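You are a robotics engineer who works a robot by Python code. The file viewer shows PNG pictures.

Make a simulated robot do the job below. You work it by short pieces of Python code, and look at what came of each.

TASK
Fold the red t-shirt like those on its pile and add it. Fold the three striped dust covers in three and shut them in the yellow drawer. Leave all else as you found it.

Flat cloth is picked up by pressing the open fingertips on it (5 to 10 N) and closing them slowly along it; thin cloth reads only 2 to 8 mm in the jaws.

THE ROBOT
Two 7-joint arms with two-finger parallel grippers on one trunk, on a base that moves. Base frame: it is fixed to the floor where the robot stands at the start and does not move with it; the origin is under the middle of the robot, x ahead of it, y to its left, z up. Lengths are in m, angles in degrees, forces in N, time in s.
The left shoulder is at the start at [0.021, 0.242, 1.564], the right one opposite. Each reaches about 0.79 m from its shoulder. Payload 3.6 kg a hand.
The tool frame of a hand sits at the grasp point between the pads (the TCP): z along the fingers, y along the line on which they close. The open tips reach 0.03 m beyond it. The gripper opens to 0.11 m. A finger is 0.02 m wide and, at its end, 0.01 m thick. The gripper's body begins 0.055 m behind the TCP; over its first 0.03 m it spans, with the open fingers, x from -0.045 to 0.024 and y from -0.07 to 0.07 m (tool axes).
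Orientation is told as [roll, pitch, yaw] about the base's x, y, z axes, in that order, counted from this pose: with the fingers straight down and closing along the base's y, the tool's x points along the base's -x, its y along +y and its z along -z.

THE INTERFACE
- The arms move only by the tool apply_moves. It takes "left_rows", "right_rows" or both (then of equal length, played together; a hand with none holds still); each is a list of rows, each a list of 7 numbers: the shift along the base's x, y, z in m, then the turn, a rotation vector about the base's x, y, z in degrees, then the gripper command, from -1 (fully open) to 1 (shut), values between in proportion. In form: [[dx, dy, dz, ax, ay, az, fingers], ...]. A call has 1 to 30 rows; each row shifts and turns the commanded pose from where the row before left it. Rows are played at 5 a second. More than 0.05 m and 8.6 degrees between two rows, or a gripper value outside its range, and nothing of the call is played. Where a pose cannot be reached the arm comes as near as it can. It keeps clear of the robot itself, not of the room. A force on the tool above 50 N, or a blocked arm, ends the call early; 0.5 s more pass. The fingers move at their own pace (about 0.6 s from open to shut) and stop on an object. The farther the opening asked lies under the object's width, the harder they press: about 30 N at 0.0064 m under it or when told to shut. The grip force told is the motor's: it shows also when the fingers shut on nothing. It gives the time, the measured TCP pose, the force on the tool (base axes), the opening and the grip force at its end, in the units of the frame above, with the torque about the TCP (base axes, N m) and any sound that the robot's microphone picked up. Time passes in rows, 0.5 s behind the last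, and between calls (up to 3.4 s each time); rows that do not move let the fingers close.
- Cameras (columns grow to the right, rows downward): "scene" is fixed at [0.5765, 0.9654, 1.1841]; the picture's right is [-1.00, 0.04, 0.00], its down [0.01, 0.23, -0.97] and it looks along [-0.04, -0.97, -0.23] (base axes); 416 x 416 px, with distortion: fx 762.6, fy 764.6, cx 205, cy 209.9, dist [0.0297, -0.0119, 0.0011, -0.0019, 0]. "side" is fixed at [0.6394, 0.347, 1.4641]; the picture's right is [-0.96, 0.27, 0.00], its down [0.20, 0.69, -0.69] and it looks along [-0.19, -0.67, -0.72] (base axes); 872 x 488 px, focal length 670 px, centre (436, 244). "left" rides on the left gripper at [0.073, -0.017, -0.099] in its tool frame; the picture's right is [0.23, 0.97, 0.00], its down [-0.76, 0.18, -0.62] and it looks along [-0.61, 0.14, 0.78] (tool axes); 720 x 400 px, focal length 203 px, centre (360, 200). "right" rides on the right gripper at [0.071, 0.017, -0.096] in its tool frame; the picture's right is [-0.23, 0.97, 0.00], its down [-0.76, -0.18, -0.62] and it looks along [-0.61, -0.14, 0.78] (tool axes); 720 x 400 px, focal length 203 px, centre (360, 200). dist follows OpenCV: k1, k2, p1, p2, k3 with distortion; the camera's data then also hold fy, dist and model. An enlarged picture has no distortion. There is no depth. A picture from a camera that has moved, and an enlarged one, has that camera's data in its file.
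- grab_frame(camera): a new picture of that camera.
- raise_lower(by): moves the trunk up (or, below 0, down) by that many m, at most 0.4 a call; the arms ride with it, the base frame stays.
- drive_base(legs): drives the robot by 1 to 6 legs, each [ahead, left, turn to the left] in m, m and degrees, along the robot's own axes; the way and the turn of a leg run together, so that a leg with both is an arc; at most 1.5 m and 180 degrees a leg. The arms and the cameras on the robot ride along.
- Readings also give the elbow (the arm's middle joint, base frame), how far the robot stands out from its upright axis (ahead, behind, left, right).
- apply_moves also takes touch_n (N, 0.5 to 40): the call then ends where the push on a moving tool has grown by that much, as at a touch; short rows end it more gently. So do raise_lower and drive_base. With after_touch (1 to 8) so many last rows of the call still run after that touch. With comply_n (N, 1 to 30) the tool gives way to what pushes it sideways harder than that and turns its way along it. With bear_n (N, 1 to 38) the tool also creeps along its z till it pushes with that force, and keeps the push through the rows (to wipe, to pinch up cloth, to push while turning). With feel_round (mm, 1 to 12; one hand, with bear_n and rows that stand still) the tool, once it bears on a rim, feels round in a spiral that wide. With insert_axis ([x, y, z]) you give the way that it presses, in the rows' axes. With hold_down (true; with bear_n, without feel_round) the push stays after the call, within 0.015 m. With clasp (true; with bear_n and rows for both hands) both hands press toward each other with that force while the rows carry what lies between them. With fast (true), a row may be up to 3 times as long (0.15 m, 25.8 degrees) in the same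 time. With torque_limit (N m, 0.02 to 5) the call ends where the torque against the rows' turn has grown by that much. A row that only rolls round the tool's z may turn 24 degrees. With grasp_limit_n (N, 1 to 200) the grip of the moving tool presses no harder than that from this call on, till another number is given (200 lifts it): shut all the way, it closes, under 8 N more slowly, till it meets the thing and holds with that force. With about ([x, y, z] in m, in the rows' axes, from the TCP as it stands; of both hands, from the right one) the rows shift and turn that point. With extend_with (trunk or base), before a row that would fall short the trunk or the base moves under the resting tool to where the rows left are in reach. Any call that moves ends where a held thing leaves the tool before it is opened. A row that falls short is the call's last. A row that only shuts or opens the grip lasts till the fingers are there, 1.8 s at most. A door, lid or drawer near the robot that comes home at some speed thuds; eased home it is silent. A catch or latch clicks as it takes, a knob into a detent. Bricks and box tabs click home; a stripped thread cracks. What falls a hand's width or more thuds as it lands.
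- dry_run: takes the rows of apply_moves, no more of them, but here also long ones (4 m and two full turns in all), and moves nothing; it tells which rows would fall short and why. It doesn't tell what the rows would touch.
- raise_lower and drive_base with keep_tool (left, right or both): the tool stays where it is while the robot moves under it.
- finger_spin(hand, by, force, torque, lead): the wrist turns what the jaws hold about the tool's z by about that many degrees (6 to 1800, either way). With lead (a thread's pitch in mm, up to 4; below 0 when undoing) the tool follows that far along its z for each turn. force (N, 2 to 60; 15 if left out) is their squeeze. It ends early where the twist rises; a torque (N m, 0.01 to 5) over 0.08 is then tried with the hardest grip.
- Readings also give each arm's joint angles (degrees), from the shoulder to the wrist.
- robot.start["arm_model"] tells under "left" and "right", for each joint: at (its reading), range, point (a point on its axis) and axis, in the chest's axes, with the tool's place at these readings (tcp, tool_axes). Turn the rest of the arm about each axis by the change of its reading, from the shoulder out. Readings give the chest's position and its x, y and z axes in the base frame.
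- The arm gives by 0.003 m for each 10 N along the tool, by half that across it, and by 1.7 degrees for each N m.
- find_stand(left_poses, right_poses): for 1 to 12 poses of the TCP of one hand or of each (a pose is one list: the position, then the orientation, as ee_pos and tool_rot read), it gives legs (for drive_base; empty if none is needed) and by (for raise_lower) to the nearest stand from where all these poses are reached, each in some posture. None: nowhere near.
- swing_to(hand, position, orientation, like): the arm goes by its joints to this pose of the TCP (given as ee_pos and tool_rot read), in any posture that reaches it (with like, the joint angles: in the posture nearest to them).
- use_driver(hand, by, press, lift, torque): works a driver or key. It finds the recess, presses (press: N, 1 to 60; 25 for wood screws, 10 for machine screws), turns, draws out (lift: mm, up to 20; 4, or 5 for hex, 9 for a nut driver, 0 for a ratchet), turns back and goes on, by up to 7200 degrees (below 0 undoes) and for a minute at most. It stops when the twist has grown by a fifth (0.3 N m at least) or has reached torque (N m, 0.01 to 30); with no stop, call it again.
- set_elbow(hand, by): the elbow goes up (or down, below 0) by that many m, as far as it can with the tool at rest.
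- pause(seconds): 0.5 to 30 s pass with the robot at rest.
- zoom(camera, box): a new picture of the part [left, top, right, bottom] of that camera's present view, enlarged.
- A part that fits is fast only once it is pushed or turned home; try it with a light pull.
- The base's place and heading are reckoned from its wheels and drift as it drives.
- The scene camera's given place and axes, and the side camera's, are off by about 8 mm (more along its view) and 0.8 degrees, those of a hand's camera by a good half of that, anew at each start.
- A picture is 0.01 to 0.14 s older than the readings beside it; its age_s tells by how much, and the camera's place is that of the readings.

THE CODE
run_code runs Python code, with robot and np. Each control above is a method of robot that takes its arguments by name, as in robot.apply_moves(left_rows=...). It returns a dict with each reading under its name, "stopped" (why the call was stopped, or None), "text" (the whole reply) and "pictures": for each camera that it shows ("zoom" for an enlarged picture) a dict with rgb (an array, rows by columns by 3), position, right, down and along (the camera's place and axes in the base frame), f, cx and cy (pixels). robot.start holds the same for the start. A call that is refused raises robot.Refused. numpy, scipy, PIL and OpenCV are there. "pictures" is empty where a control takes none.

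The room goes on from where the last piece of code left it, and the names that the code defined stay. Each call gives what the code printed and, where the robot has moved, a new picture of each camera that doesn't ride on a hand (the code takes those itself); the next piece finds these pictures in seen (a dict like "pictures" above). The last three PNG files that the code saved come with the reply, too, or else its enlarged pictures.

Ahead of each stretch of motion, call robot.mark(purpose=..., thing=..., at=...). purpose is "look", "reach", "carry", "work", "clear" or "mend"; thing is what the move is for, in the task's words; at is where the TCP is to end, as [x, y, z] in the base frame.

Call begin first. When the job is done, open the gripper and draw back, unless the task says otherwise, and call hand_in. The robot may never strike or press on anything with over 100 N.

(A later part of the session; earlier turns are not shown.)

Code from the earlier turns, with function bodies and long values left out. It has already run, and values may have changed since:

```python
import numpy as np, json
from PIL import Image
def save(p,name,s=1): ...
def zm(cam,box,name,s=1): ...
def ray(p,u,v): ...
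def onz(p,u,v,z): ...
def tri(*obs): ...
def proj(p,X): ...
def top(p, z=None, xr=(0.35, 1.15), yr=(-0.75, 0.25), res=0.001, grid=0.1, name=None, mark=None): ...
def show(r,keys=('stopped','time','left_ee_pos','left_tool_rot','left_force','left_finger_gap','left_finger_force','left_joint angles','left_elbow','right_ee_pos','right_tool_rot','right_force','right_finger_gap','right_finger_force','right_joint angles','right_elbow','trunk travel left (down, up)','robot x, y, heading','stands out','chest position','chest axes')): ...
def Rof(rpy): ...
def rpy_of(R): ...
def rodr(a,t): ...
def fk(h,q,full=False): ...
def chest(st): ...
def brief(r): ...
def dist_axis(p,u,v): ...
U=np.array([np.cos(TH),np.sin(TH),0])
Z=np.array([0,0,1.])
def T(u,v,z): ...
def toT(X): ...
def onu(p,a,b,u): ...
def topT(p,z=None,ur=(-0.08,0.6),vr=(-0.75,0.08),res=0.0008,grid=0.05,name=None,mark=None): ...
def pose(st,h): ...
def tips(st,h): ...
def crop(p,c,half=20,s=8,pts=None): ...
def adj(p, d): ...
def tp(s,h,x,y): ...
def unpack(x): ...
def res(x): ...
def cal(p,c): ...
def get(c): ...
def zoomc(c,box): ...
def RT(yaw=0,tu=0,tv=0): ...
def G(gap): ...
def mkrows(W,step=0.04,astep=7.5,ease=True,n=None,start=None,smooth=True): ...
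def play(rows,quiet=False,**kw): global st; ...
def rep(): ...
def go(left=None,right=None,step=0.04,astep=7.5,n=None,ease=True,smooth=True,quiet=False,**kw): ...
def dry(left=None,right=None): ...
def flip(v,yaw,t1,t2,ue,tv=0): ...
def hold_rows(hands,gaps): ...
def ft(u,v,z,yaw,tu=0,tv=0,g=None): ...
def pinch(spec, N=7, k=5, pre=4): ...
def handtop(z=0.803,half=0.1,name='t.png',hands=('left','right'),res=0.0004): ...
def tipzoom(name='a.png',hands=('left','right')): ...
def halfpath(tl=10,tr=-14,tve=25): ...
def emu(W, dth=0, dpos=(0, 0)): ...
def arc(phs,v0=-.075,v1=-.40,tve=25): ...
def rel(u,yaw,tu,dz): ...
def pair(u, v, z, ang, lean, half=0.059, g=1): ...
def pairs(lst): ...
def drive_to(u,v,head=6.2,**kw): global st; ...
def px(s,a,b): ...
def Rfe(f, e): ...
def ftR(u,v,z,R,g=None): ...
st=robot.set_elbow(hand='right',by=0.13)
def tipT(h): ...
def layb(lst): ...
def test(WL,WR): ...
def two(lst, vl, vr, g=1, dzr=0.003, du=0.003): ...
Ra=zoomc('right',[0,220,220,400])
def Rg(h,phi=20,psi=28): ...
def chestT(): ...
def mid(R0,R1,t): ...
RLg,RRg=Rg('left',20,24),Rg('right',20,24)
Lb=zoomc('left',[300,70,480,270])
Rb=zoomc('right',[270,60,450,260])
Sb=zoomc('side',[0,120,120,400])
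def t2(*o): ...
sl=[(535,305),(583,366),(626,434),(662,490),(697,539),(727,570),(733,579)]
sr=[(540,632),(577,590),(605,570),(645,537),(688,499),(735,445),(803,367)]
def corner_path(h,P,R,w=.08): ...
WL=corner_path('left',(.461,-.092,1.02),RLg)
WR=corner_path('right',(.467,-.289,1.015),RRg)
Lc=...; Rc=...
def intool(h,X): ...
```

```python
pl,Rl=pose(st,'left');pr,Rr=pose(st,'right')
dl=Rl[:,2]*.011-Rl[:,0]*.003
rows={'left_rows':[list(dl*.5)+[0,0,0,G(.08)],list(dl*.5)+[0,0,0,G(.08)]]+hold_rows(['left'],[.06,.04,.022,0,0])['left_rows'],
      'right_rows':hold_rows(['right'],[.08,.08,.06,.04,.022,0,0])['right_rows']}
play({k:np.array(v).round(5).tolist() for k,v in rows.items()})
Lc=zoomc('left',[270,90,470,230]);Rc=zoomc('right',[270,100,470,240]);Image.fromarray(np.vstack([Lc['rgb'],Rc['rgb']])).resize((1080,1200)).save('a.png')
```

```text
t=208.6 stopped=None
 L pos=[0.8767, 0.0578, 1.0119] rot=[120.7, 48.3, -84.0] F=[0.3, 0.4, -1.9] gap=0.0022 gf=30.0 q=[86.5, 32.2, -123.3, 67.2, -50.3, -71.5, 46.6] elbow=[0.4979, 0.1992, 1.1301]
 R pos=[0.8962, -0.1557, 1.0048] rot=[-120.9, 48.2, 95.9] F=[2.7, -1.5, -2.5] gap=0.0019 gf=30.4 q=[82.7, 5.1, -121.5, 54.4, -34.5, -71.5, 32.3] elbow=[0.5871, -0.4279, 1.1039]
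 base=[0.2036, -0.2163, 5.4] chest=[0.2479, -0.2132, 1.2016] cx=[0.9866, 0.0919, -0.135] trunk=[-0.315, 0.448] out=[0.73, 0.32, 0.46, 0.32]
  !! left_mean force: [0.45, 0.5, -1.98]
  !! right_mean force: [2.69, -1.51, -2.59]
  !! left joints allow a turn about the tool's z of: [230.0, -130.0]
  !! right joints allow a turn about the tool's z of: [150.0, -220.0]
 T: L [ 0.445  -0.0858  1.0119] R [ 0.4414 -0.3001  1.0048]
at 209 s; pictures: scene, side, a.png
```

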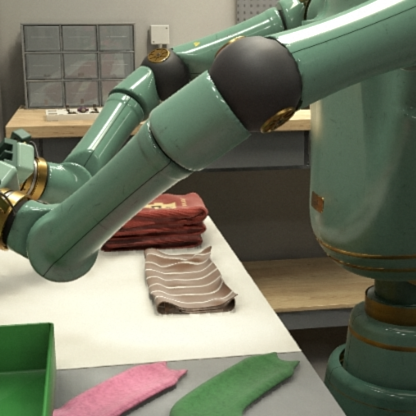

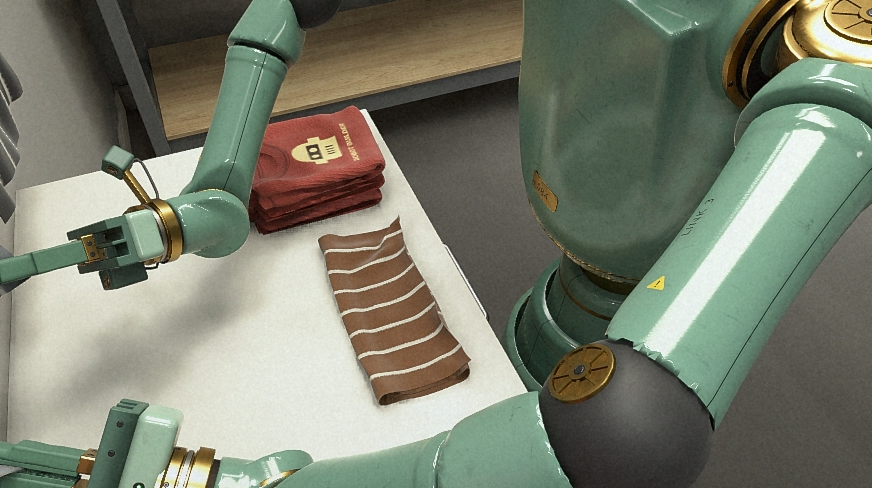

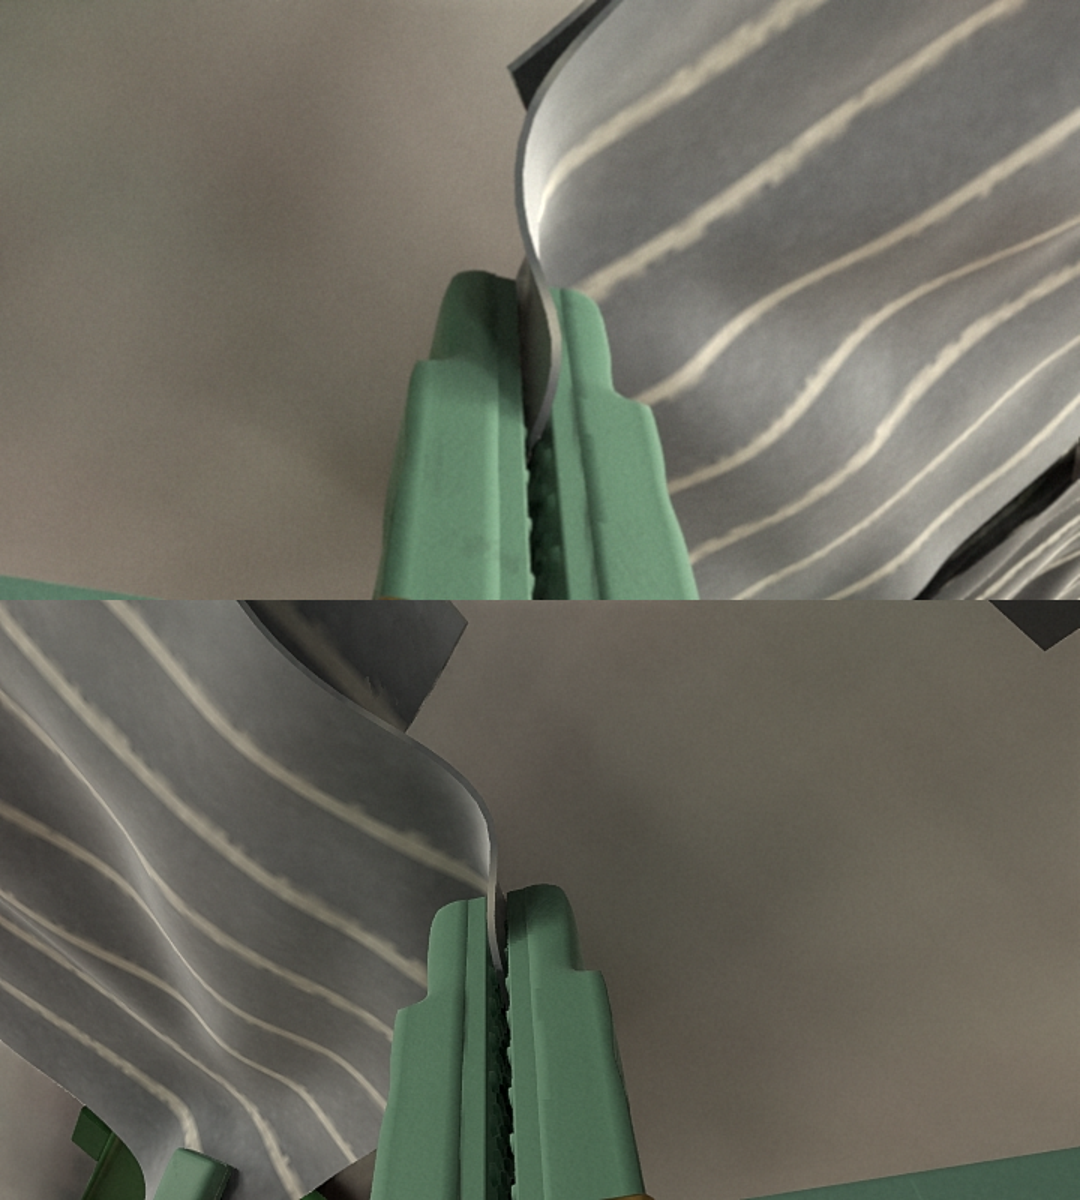

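```python
def Rh(h,beta,tu): return RT(-90,tu,-(90-beta)) if h=='left' else RT(90,tu,90-beta)
def both(lst,sep=.226,g=1,dzr=.003,dur=.003):
    # entries: u, vc, z, tu, betaL, betaR [, g]
    WL=[];WR=[]
    for e in lst:
        u,vc,z,tu,bl,br=e[:6];gg=e[6] if len(e)>6 else g
        WL.append(ftR(u,vc+sep/2,z,Rh('left',bl,tu),gg));WR.append(ftR(u+dur,vc-sep/2,z+dzr,Rh('right',br,tu),gg))
    return WL,WR
RL0,RR0=pose(st,'left')[1],pose(st,'right')[1];RL1,RR1=Rh('left',55,35),Rh('right',55,35)
WL=[];WR=[]
for u,vc,sep,z,t in[(.425,-.193,.208,1.035,.05),(.33,-.193,.222,1.085,.35),(.24,-.197,.226,1.14,.7),(.16,-.205,.226,1.185,1)]:
    WL.append(ftR(u,vc+sep/2,z+.003,mid(RL0,RL1,t),1));WR.append(ftR(u,vc-sep/2,z,mid(RR0,RR1,t),1))
WL2,WR2=both([(.21,-.245,1.185,28,55,55),(.30,-.283,1.16,22,55,55)])
WL3,WR3=both([(.24,-.283,1.12,18,55,55),(.15,-.283,1.03,10,55,60),(.05,-.283,.915,-2,55,68),(.135,-.283,.835,-22,55,70)])
if 'every row' in dry(WL+WL2+WL3,WR+WR2+WR3):
    robot.mark(purpose='carry',thing='light-grey striped dust cover',at=[float(x) for x in WR2[-1][0]])
    go(WL,WR,step=.028,astep=6)
    save(get('scene'),'b.png',2)
    L=get('left');R=get('right');Image.fromarray(np.vstack([L['rgb'],R['rgb']])).resize((1080,1200)).save('c.png')
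```

```text
every row is in reach
t=214.1 stopped=None
 L pos=[0.5772, 0.0327, 1.2075] rot=[40.8, -27.9, -106.2] F=[1.8, -10.6, -2.5] gap=0.002 gf=30.5 q=[149.9, 78.0, -114.5, 134.3, 127.0, -63.5, -25.5] elbow=[0.282, 0.3339, 1.263]
 R pos=[0.6039, -0.2194, 1.2054] rot=[-41.1, -28.7, 119.1] F=[-0.1, 10.5, 0.4] gap=0.0019 gf=29.8 q=[116.3, 43.9, -79.6, 132.7, 102.6, -71.2, 15.5] elbow=[0.5371, -0.6249, 1.2821]
 base=[0.2036, -0.2163, 5.4] chest=[0.2476, -0.2129, 1.2011] cx=[0.9866, 0.0919, -0.1351] trunk=[-0.315, 0.448] out=[0.43, 0.32, 0.61, 0.5]
  !! left joints allow a turn about the tool's z of: [150.0, -200.0]
  !! right joints allow a turn about the tool's z of: [160.0, -190.0]
 T: L [ 0.1446 -0.0784  1.2075] R [ 0.1439 -0.3319  1.2054]
at 214 s; pictures: scene, side, b.png, c.png
```

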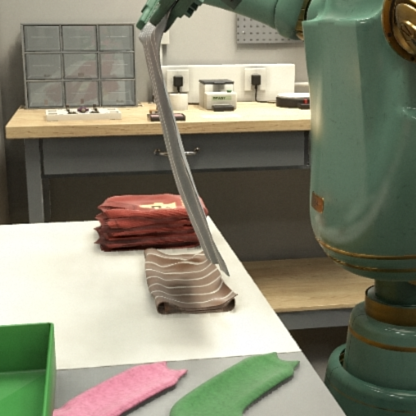

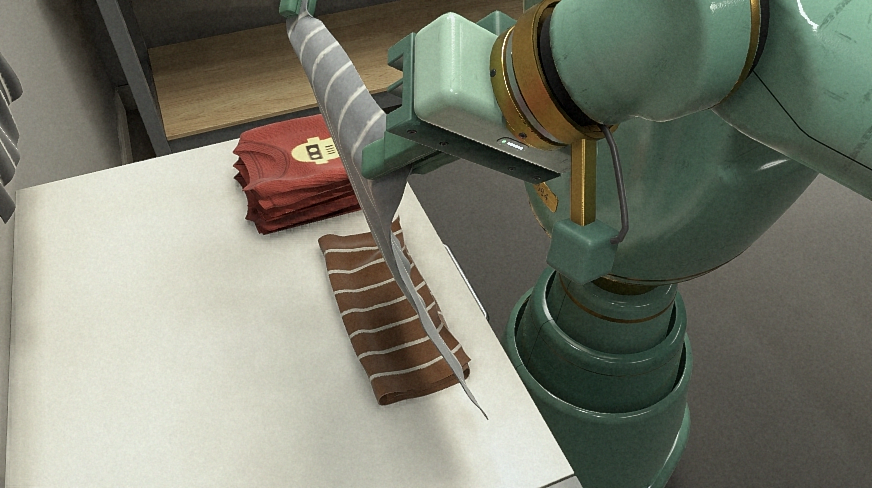

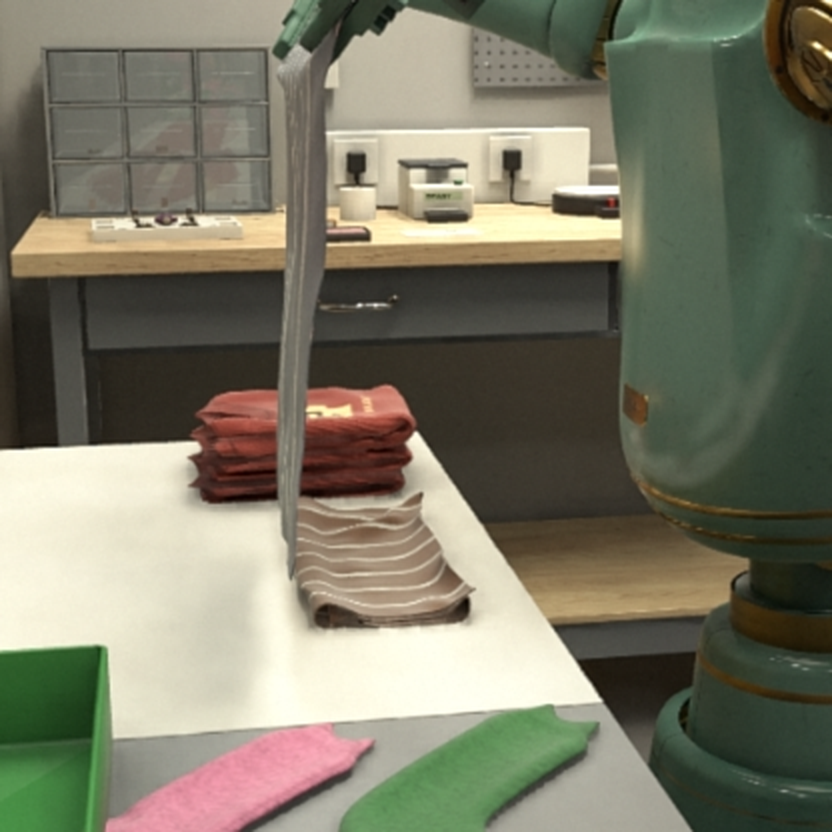

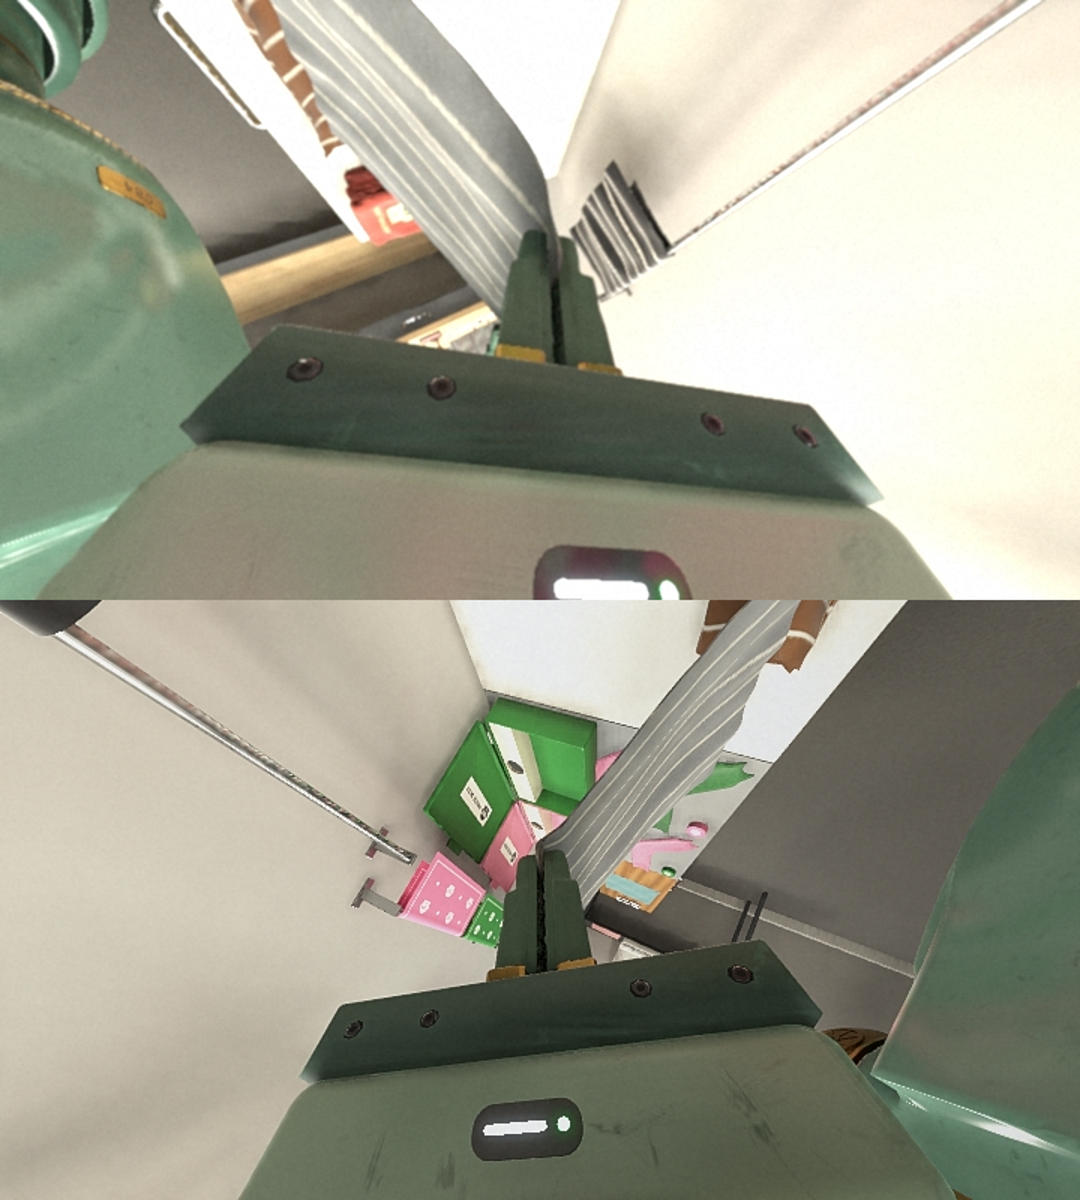

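```python
WL2,WR2=both([(.17,-.212,1.185,34,55,55),(.23,-.25,1.18,28,55,55),(.315,-.283,1.155,22,55,55)],sep=.212)
go(WL2,WR2,step=.028,astep=6)
C=get('scene');save(C,'b.png',2);S=get('side')
L=get('left');R=get('right');Image.fromarray(np.vstack([L['rgb'],R['rgb']])).resize((1080,1200)).save('c.png')
print(tipT('left'),tipT('right'))
```

```text
t=220.1 stopped=None
 L pos=[0.746, -0.0296, 1.1786] rot=[26.1, -31.9, -98.1] F=[0.7, -5.1, -1.6] gap=0.002 gf=30.1 q=[127.6, 43.5, -109.8, 94.5, 138.3, -59.7, -36.5] elbow=[0.4432, 0.243, 1.313]
 R pos=[0.776, -0.2769, 1.1813] rot=[-25.9, -31.9, 110.4] F=[0.3, 5.0, 0.2] gap=0.0019 gf=30.2 q=[106.9, 40.4, -79.9, 91.0, 126.9, -78.1, -23.8] elbow=[0.5569, -0.6082, 1.2451]
 base=[0.2036, -0.2163, 5.4] chest=[0.2475, -0.213, 1.2013] cx=[0.9866, 0.0919, -0.1349] trunk=[-0.315, 0.448] out=[0.61, 0.32, 0.51, 0.49]
  !! left joints allow a turn about the tool's z of: [150.0, -230.0]
  !! right joints allow a turn about the tool's z of: [230.0, -160.0]
 T: L [ 0.3057 -0.1585  1.1786] R [ 0.3088 -0.4076  1.1813]
[ 0.3149 -0.1756  1.1557] [ 0.318  -0.3906  1.1584]
at 220 s; pictures: scene, side, b.png, c.png
```

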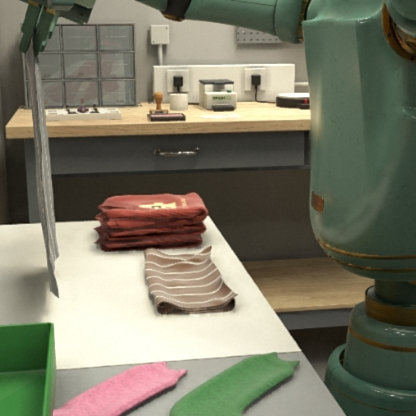

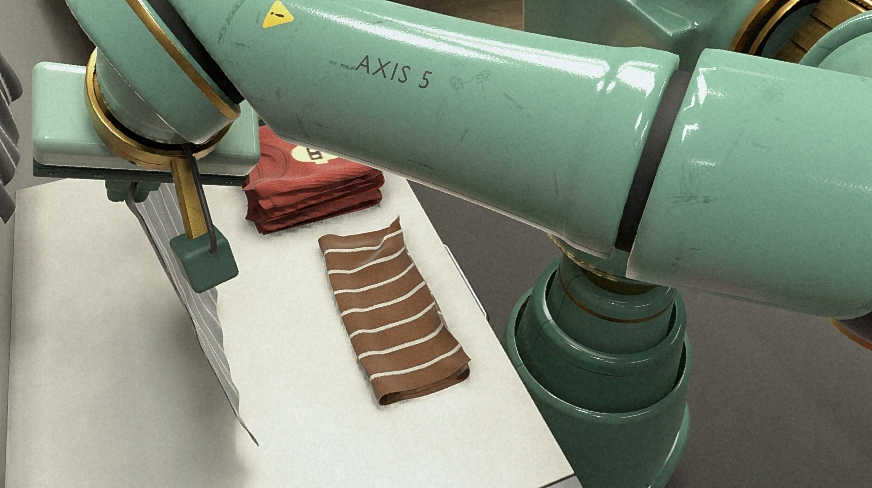

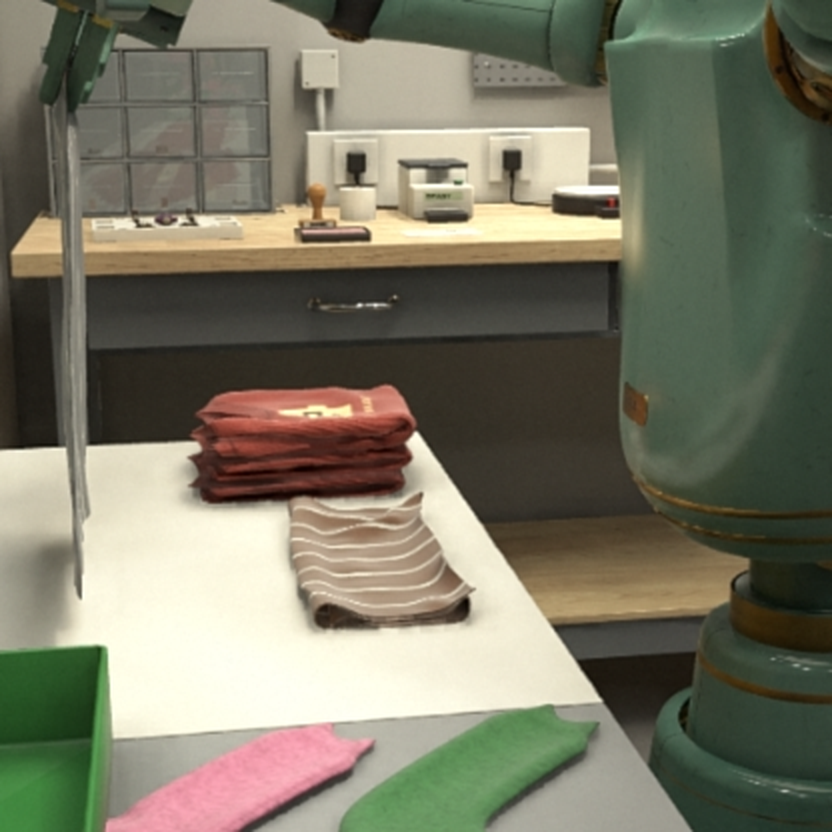

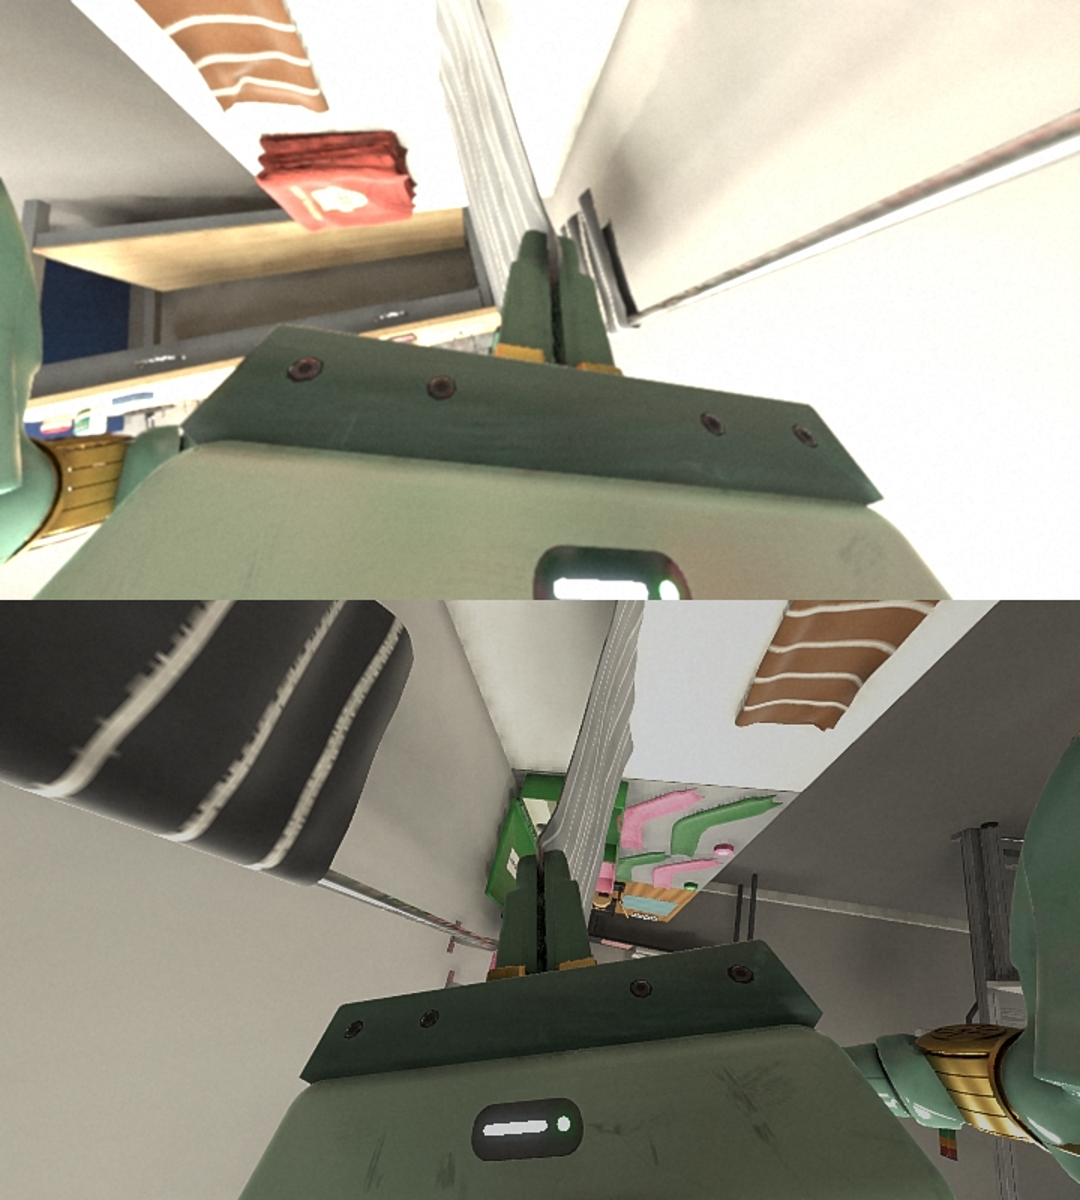

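```python
C=zoomc('scene',[0,220,100,320]);S=zoomc('side',[150,300,350,470])
save(C,'a.png',1.2);save(S,'b.png',1)
```

```text
at 222 s; pictures: a.png, b.png
```

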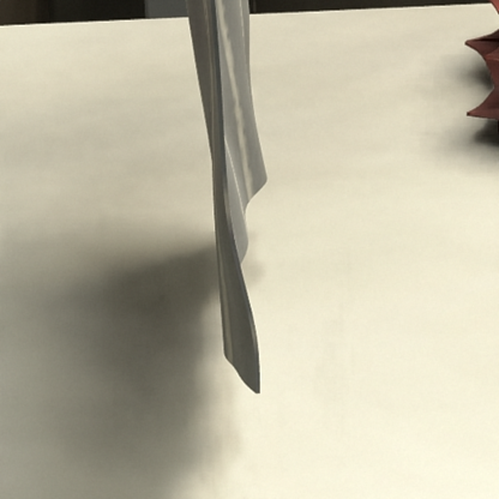

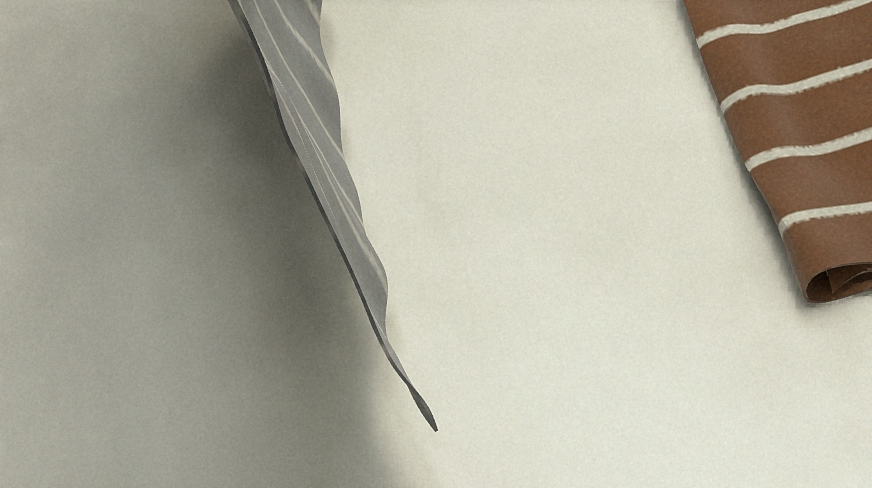

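```python
print(t2((C,259/1.2,393/1.2),(S,437,431)))
```

```text
(array([ 0.3002, -0.1322,  0.8379]), [0.0002, 0.0002])
at 222 s; pictures: none, as the robot has not moved
```

```python
WL,WR=both([(.315,-.283,1.13,21,55,55),(.272,-.283,1.12,19,55,55),(.228,-.283,1.095,17,55,55),(.187,-.283,1.055,14,55,57),(.145,-.283,1.008,10,55,60)],sep=.203)
robot.mark(purpose='work',thing='light-grey striped dust cover',at=[float(x) for x in T(.14,-.39,.86)])
go(WL,WR,step=.02)
print(tipT('left'),tipT('right'))
save(zoomc('scene',[20,130,250,360]),'b.png',1.6)
L=get('left');R=get('right');S=get('side')
Image.fromarray(np.hstack([topT(p,z=0.802,ur=(0.0,0.36),vr=(-0.5,-0.1),res=0.0008) for p in(S,L,R)])).save('c.png')
```

```text
t=225.4 stopped=None
 L pos=[0.5837, -0.0504, 1.0317] rot=[11.8, -34.2, -90.4] F=[0.2, 0.0, -0.7] gap=0.002 gf=30.4 q=[125.4, 55.6, -125.2, 131.0, 110.3, -41.4, -14.7] elbow=[0.4021, 0.2891, 1.276]
 R pos=[0.6124, -0.288, 1.0367] rot=[-11.6, -29.0, 101.9] F=[0.9, -0.3, 0.3] gap=0.0019 gf=29.9 q=[97.6, 53.3, -89.9, 129.0, 107.7, -69.3, 1.6] elbow=[0.5203, -0.664, 1.2]
 base=[0.2036, -0.2163, 5.4] chest=[0.2474, -0.2132, 1.2024] cx=[0.9867, 0.092, -0.134] trunk=[-0.315, 0.448] out=[0.45, 0.32, 0.56, 0.54]
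  !! left joints allow a turn about the tool's z of: [160.0, -200.0]
  !! right joints allow a turn about the tool's z of: [200.0, -180.0]
 T: L [ 0.1421 -0.1617  1.0317] R [ 0.1449 -0.401   1.0367]
[ 0.1463 -0.1788  1.0074] [ 0.1495 -0.3862  1.011 ]
at 226 s; pictures: scene, side, b.png, c.png
```

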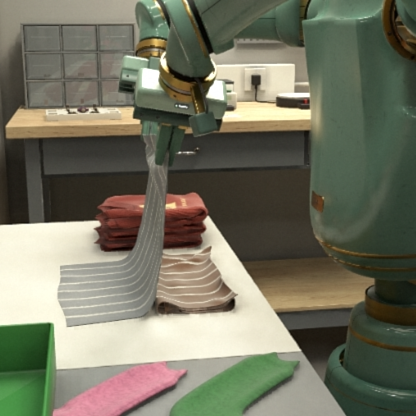

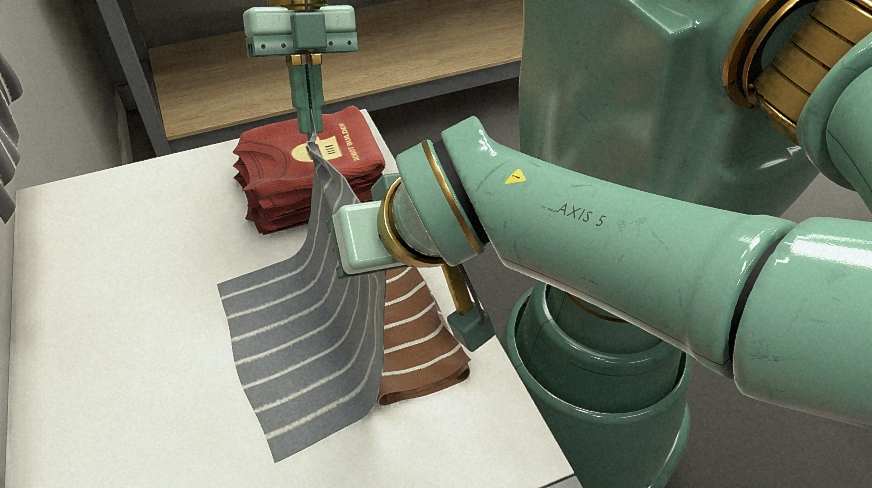

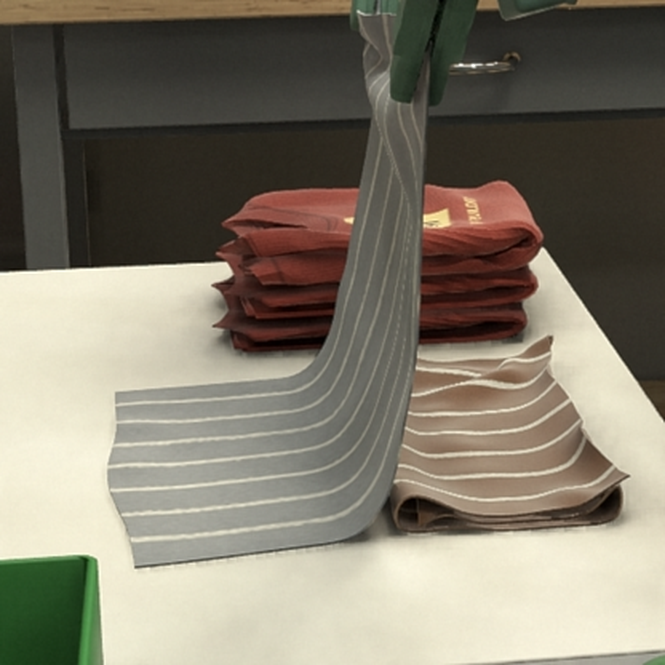

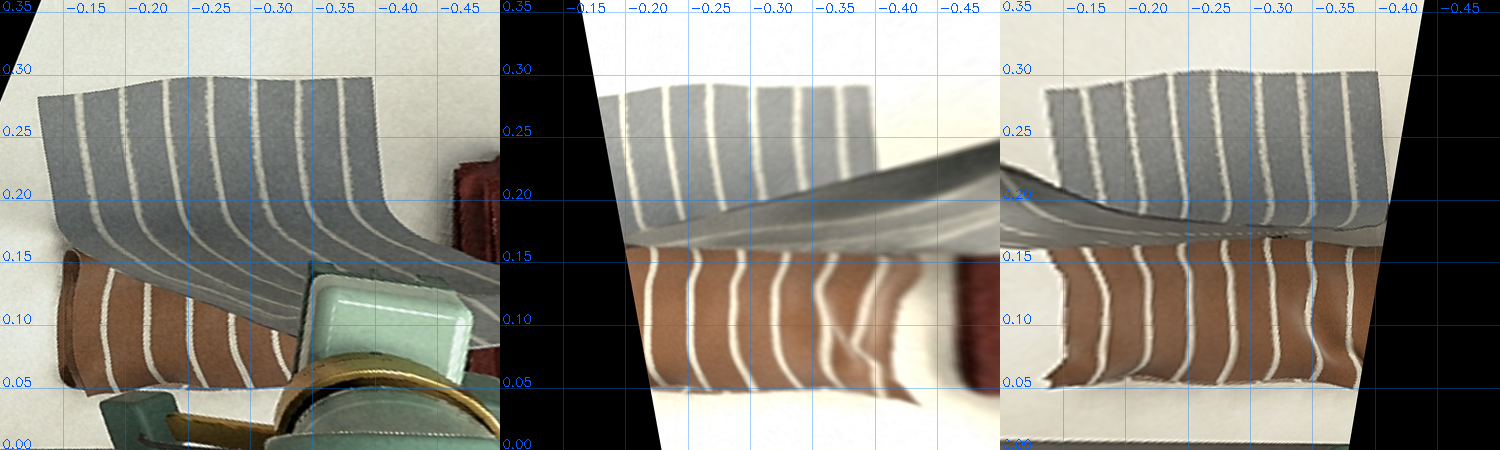

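```python
WL=[ftR(.112,-.1795,1.0,Rh('left',55,8),1)];WR=[ftR(.103,-.3855,1.012,Rh('right',62,8),1)]
a,b=both([(.075,-.283,.955,3,55,65),(.042,-.283,.903,-4,55,68),(.058,-.283,.882,-13,55,70),(.09,-.283,.857,-22,55,70),(.117,-.283,.833,-30,55,70)],sep=.206)
WL+=a;WR+=b
if 'every row' in dry(WL,WR):
    go(WL,WR,step=.018)
    print(tipT('left'),tipT('right'))
    save(zoomc('scene',[40,170,260,340]),'b.png',1.6)
    L=get('left');R=get('right');S=get('side')
    Image.fromarray(np.hstack([topT(p,z=0.812,ur=(0.0,0.36),vr=(-0.5,-0.1),res=0.0008) for p in(S,L,R)])).save('c.png')
```

```text
every row is in reach
t=229.9 stopped=None
 L pos=[0.5713, -0.0526, 0.855] rot=[-34.8, -29.8, -64.7] F=[0.2, -1.0, -0.8] gap=0.002 gf=30.1 q=[87.5, 42.8, -114.9, 96.3, 147.7, -61.3, -36.1] elbow=[0.4662, 0.2431, 1.142]
 R pos=[0.602, -0.2844, 0.8603] rot=[31.6, -16.9, 85.8] F=[0.4, 1.0, 1.2] gap=0.0019 gf=30.0 q=[81.7, 33.6, -101.1, 91.4, 137.2, -83.9, -12.3] elbow=[0.565, -0.5758, 1.1173]
 base=[0.2036, -0.2163, 5.4] chest=[0.2478, -0.213, 1.201] cx=[0.9865, 0.0919, -0.1354] trunk=[-0.315, 0.448] out=[0.54, 0.32, 0.51, 0.46]
  !! left joints allow a turn about the tool's z of: [200.0, -220.0]
  !! right joints allow a turn about the tool's z of: [210.0, -210.0]
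 T: L [ 0.1295 -0.1625  0.855 ] R [ 0.135  -0.3963  0.8603]
[ 0.1173 -0.1797  0.8336] [ 0.1209 -0.3862  0.8359]
at 230 s; pictures: scene, side, b.png, c.png
```

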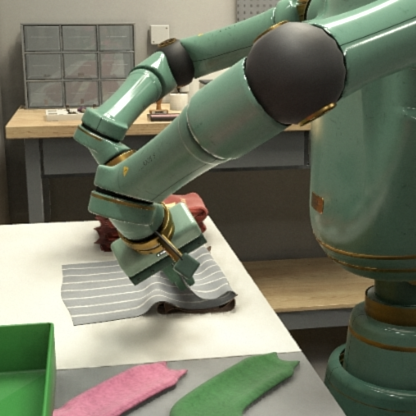

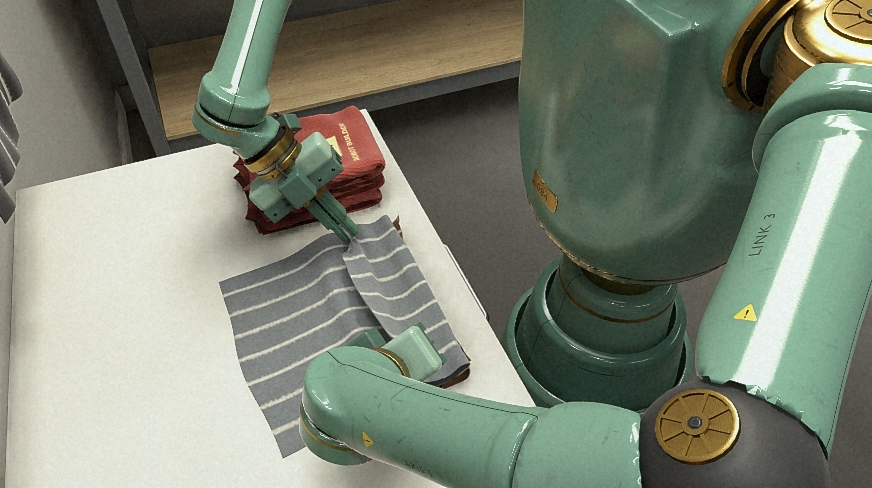

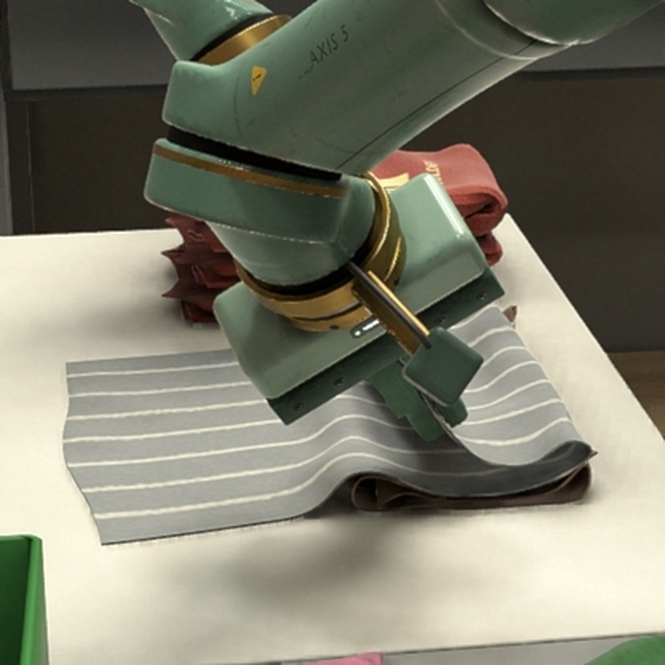

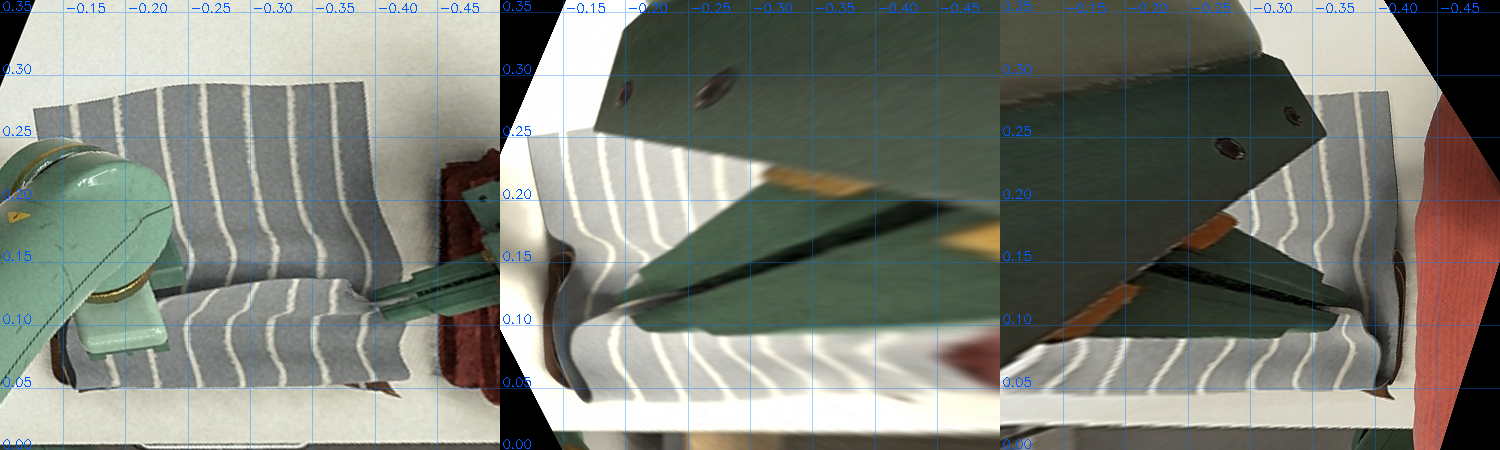

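```python
WL,WR=both([(.124,-.283,.835,-22,58,72,G(.014)),(.138,-.283,.838,-12,62,75,G(.028)),(.158,-.283,.841,-3,68,80,G(.032))],sep=.206)
WL2=[ftR(.185,-.175,.868,Rh('left',80,0),G(.032)),ft(.25,-.158,.86,-90+6,0,0,G(.032))];WR2=[ftR(.19,-.384,.871,Rh('right',86,0),G(.032)),ft(.265,-.378,.863,90+3,0,0,G(.032))]
robot.mark(purpose='clear',thing='light-grey striped dust cover',at=[float(x) for x in WR[-1][0]])
go(WL,WR,step=.009,quiet=True)
robot.mark(purpose='reach',thing='far corners of the light-grey striped dust cover',at=[float(x) for x in T(.28,-.378,.835)])
go(WL2,WR2,step=.035)
save(zoomc('scene',[40,190,260,340]),'b.png',1.6)
L=get('left');R=get('right');S=get('side')
Image.fromarray(np.hstack([topT(p,z=0.803,ur=(0.0,0.34),vr=(-0.48,-0.1),res=0.0006) for p in(L,R)])).save('c.png')
```

```text
t=233.8 stopped=None
 L pos=[0.6903, -0.0345, 0.8897] rot=[-0.1, -0.3, -78.1] F=[-0.2, 0.1, -0.1] gap=0.031 gf=0.1 q=[106.1, 23.3, -125.1, 90.1, 118.0, -68.4, -2.9] elbow=[0.5291, 0.1581, 1.2262]
 R pos=[0.7291, -0.2525, 0.8932] rot=[0.3, -0.4, 99.4] F=[0.1, 0.2, 0.3] gap=0.031 gf=0.0 q=[92.7, 18.7, -104.2, 80.0, 113.9, -87.4, -6.6] elbow=[0.5971, -0.497, 1.166]
 base=[0.2035, -0.2163, 5.4] chest=[0.2475, -0.2134, 1.2023] cx=[0.9867, 0.092, -0.1343] trunk=[-0.315, 0.448] out=[0.58, 0.32, 0.42, 0.39]
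  !! left joints allow a turn about the tool's z of: [180.0, -190.0]
  !! right joints allow a turn about the tool's z of: [200.0, -170.0]
 T: L [ 0.2498 -0.1574  0.8897] R [ 0.2648 -0.3783  0.8932]
at 234 s; pictures: scene, side, b.png, c.png
```

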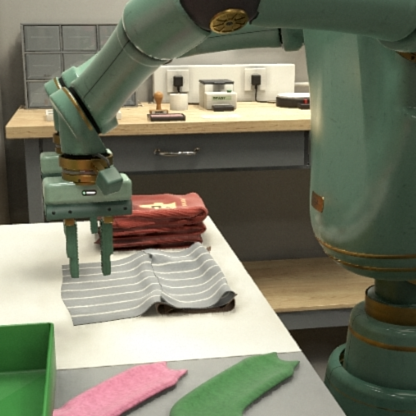

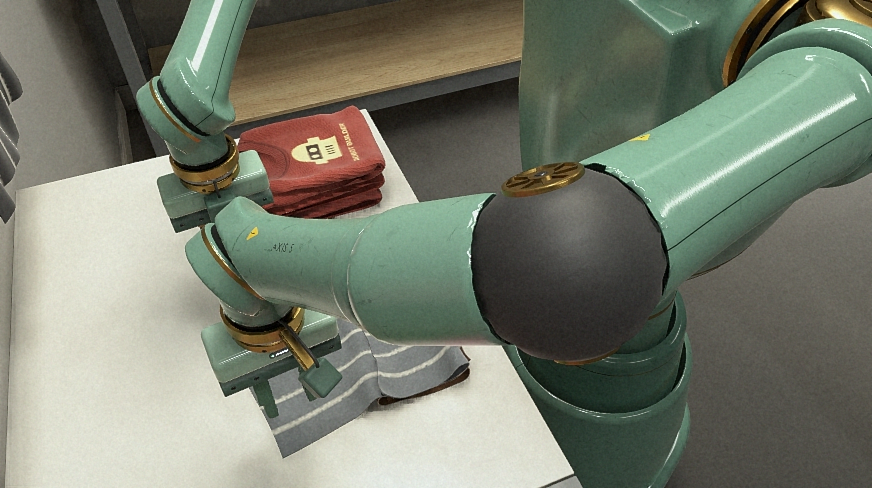

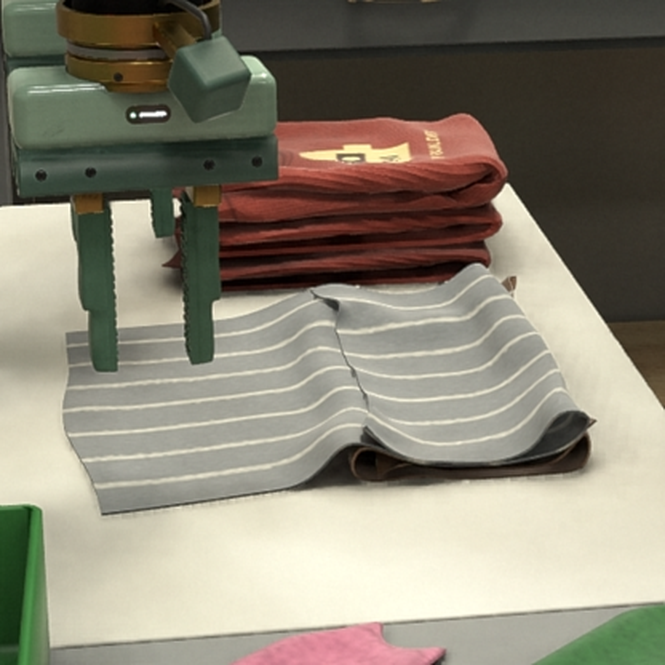

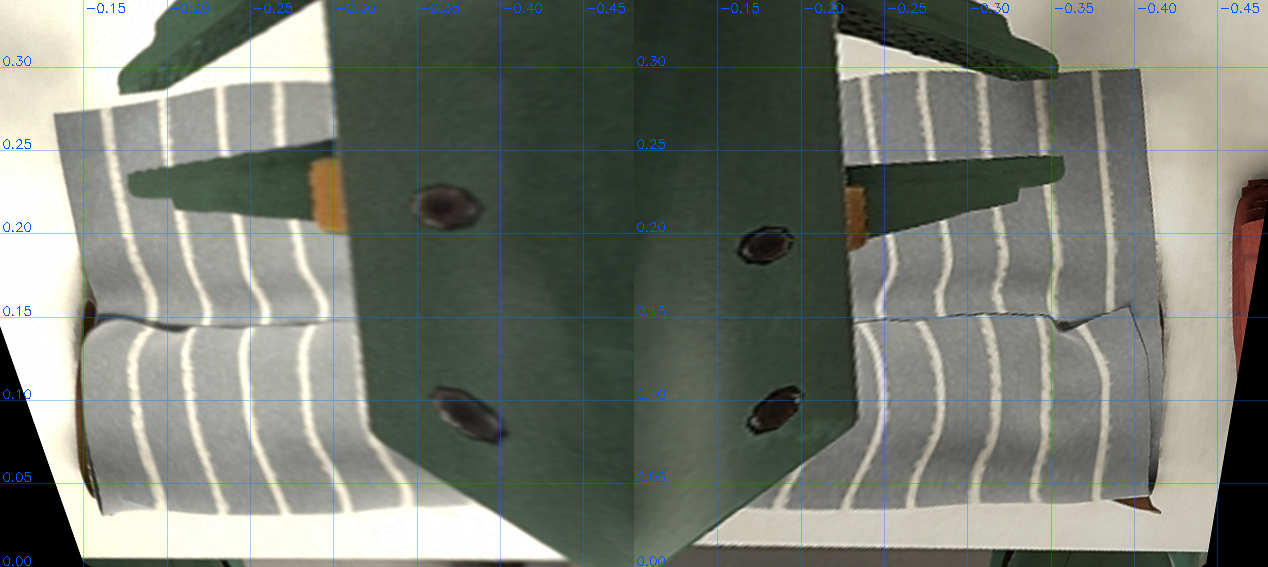

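```python
ok=go([ft(.262,-.157,.825,-83,0,0,G(.032)),ft(.263,-.157,.804,-83,0,0,G(.032))],[ft(.284,-.379,.829,93,0,0,G(.032)),ft(.286,-.379,.808,93,0,0,G(.032))],step=.025,quiet=True)
handtop(half=.07)
if ok:
    pinch({'left':(.032,-rodr(Z,np.radians(7))@U*.015),'right':(.032,-rodr(Z,np.radians(3))@U*.015)},N=6)
    tipzoom('a.png')
```

```text
t=237.6 stopped=None
 L pos=[0.6894, -0.0368, 0.8295] rot=[0.1, -0.1, -76.6] F=[2.2, -1.8, 6.2] gap=0.0026 gf=23.7 q=[98.0, 20.7, -125.6, 84.3, 111.7, -63.9, -2.5] elbow=[0.5352, 0.1449, 1.184]
 R pos=[0.736, -0.2521, 0.834] rot=[-0.6, 0.0, 99.1] F=[0.6, 3.0, 5.2] gap=0.0022 gf=19.2 q=[85.4, 15.9, -104.4, 72.5, 106.6, -82.2, -10.7] elbow=[0.5918, -0.4831, 1.1268]
 base=[0.2036, -0.2163, 5.4] chest=[0.2471, -0.2134, 1.2023] cx=[0.9867, 0.092, -0.134] trunk=[-0.315, 0.448] out=[0.59, 0.32, 0.41, 0.38]
  !! left joints allow a turn about the tool's z of: [170.0, -180.0]
  !! right joints allow a turn about the tool's z of: [200.0, -160.0]
 T: L [ 0.2486 -0.1596  0.8295] R [ 0.2717 -0.3787  0.834 ]
at 238 s; pictures: scene, side, t.png, a.png
```

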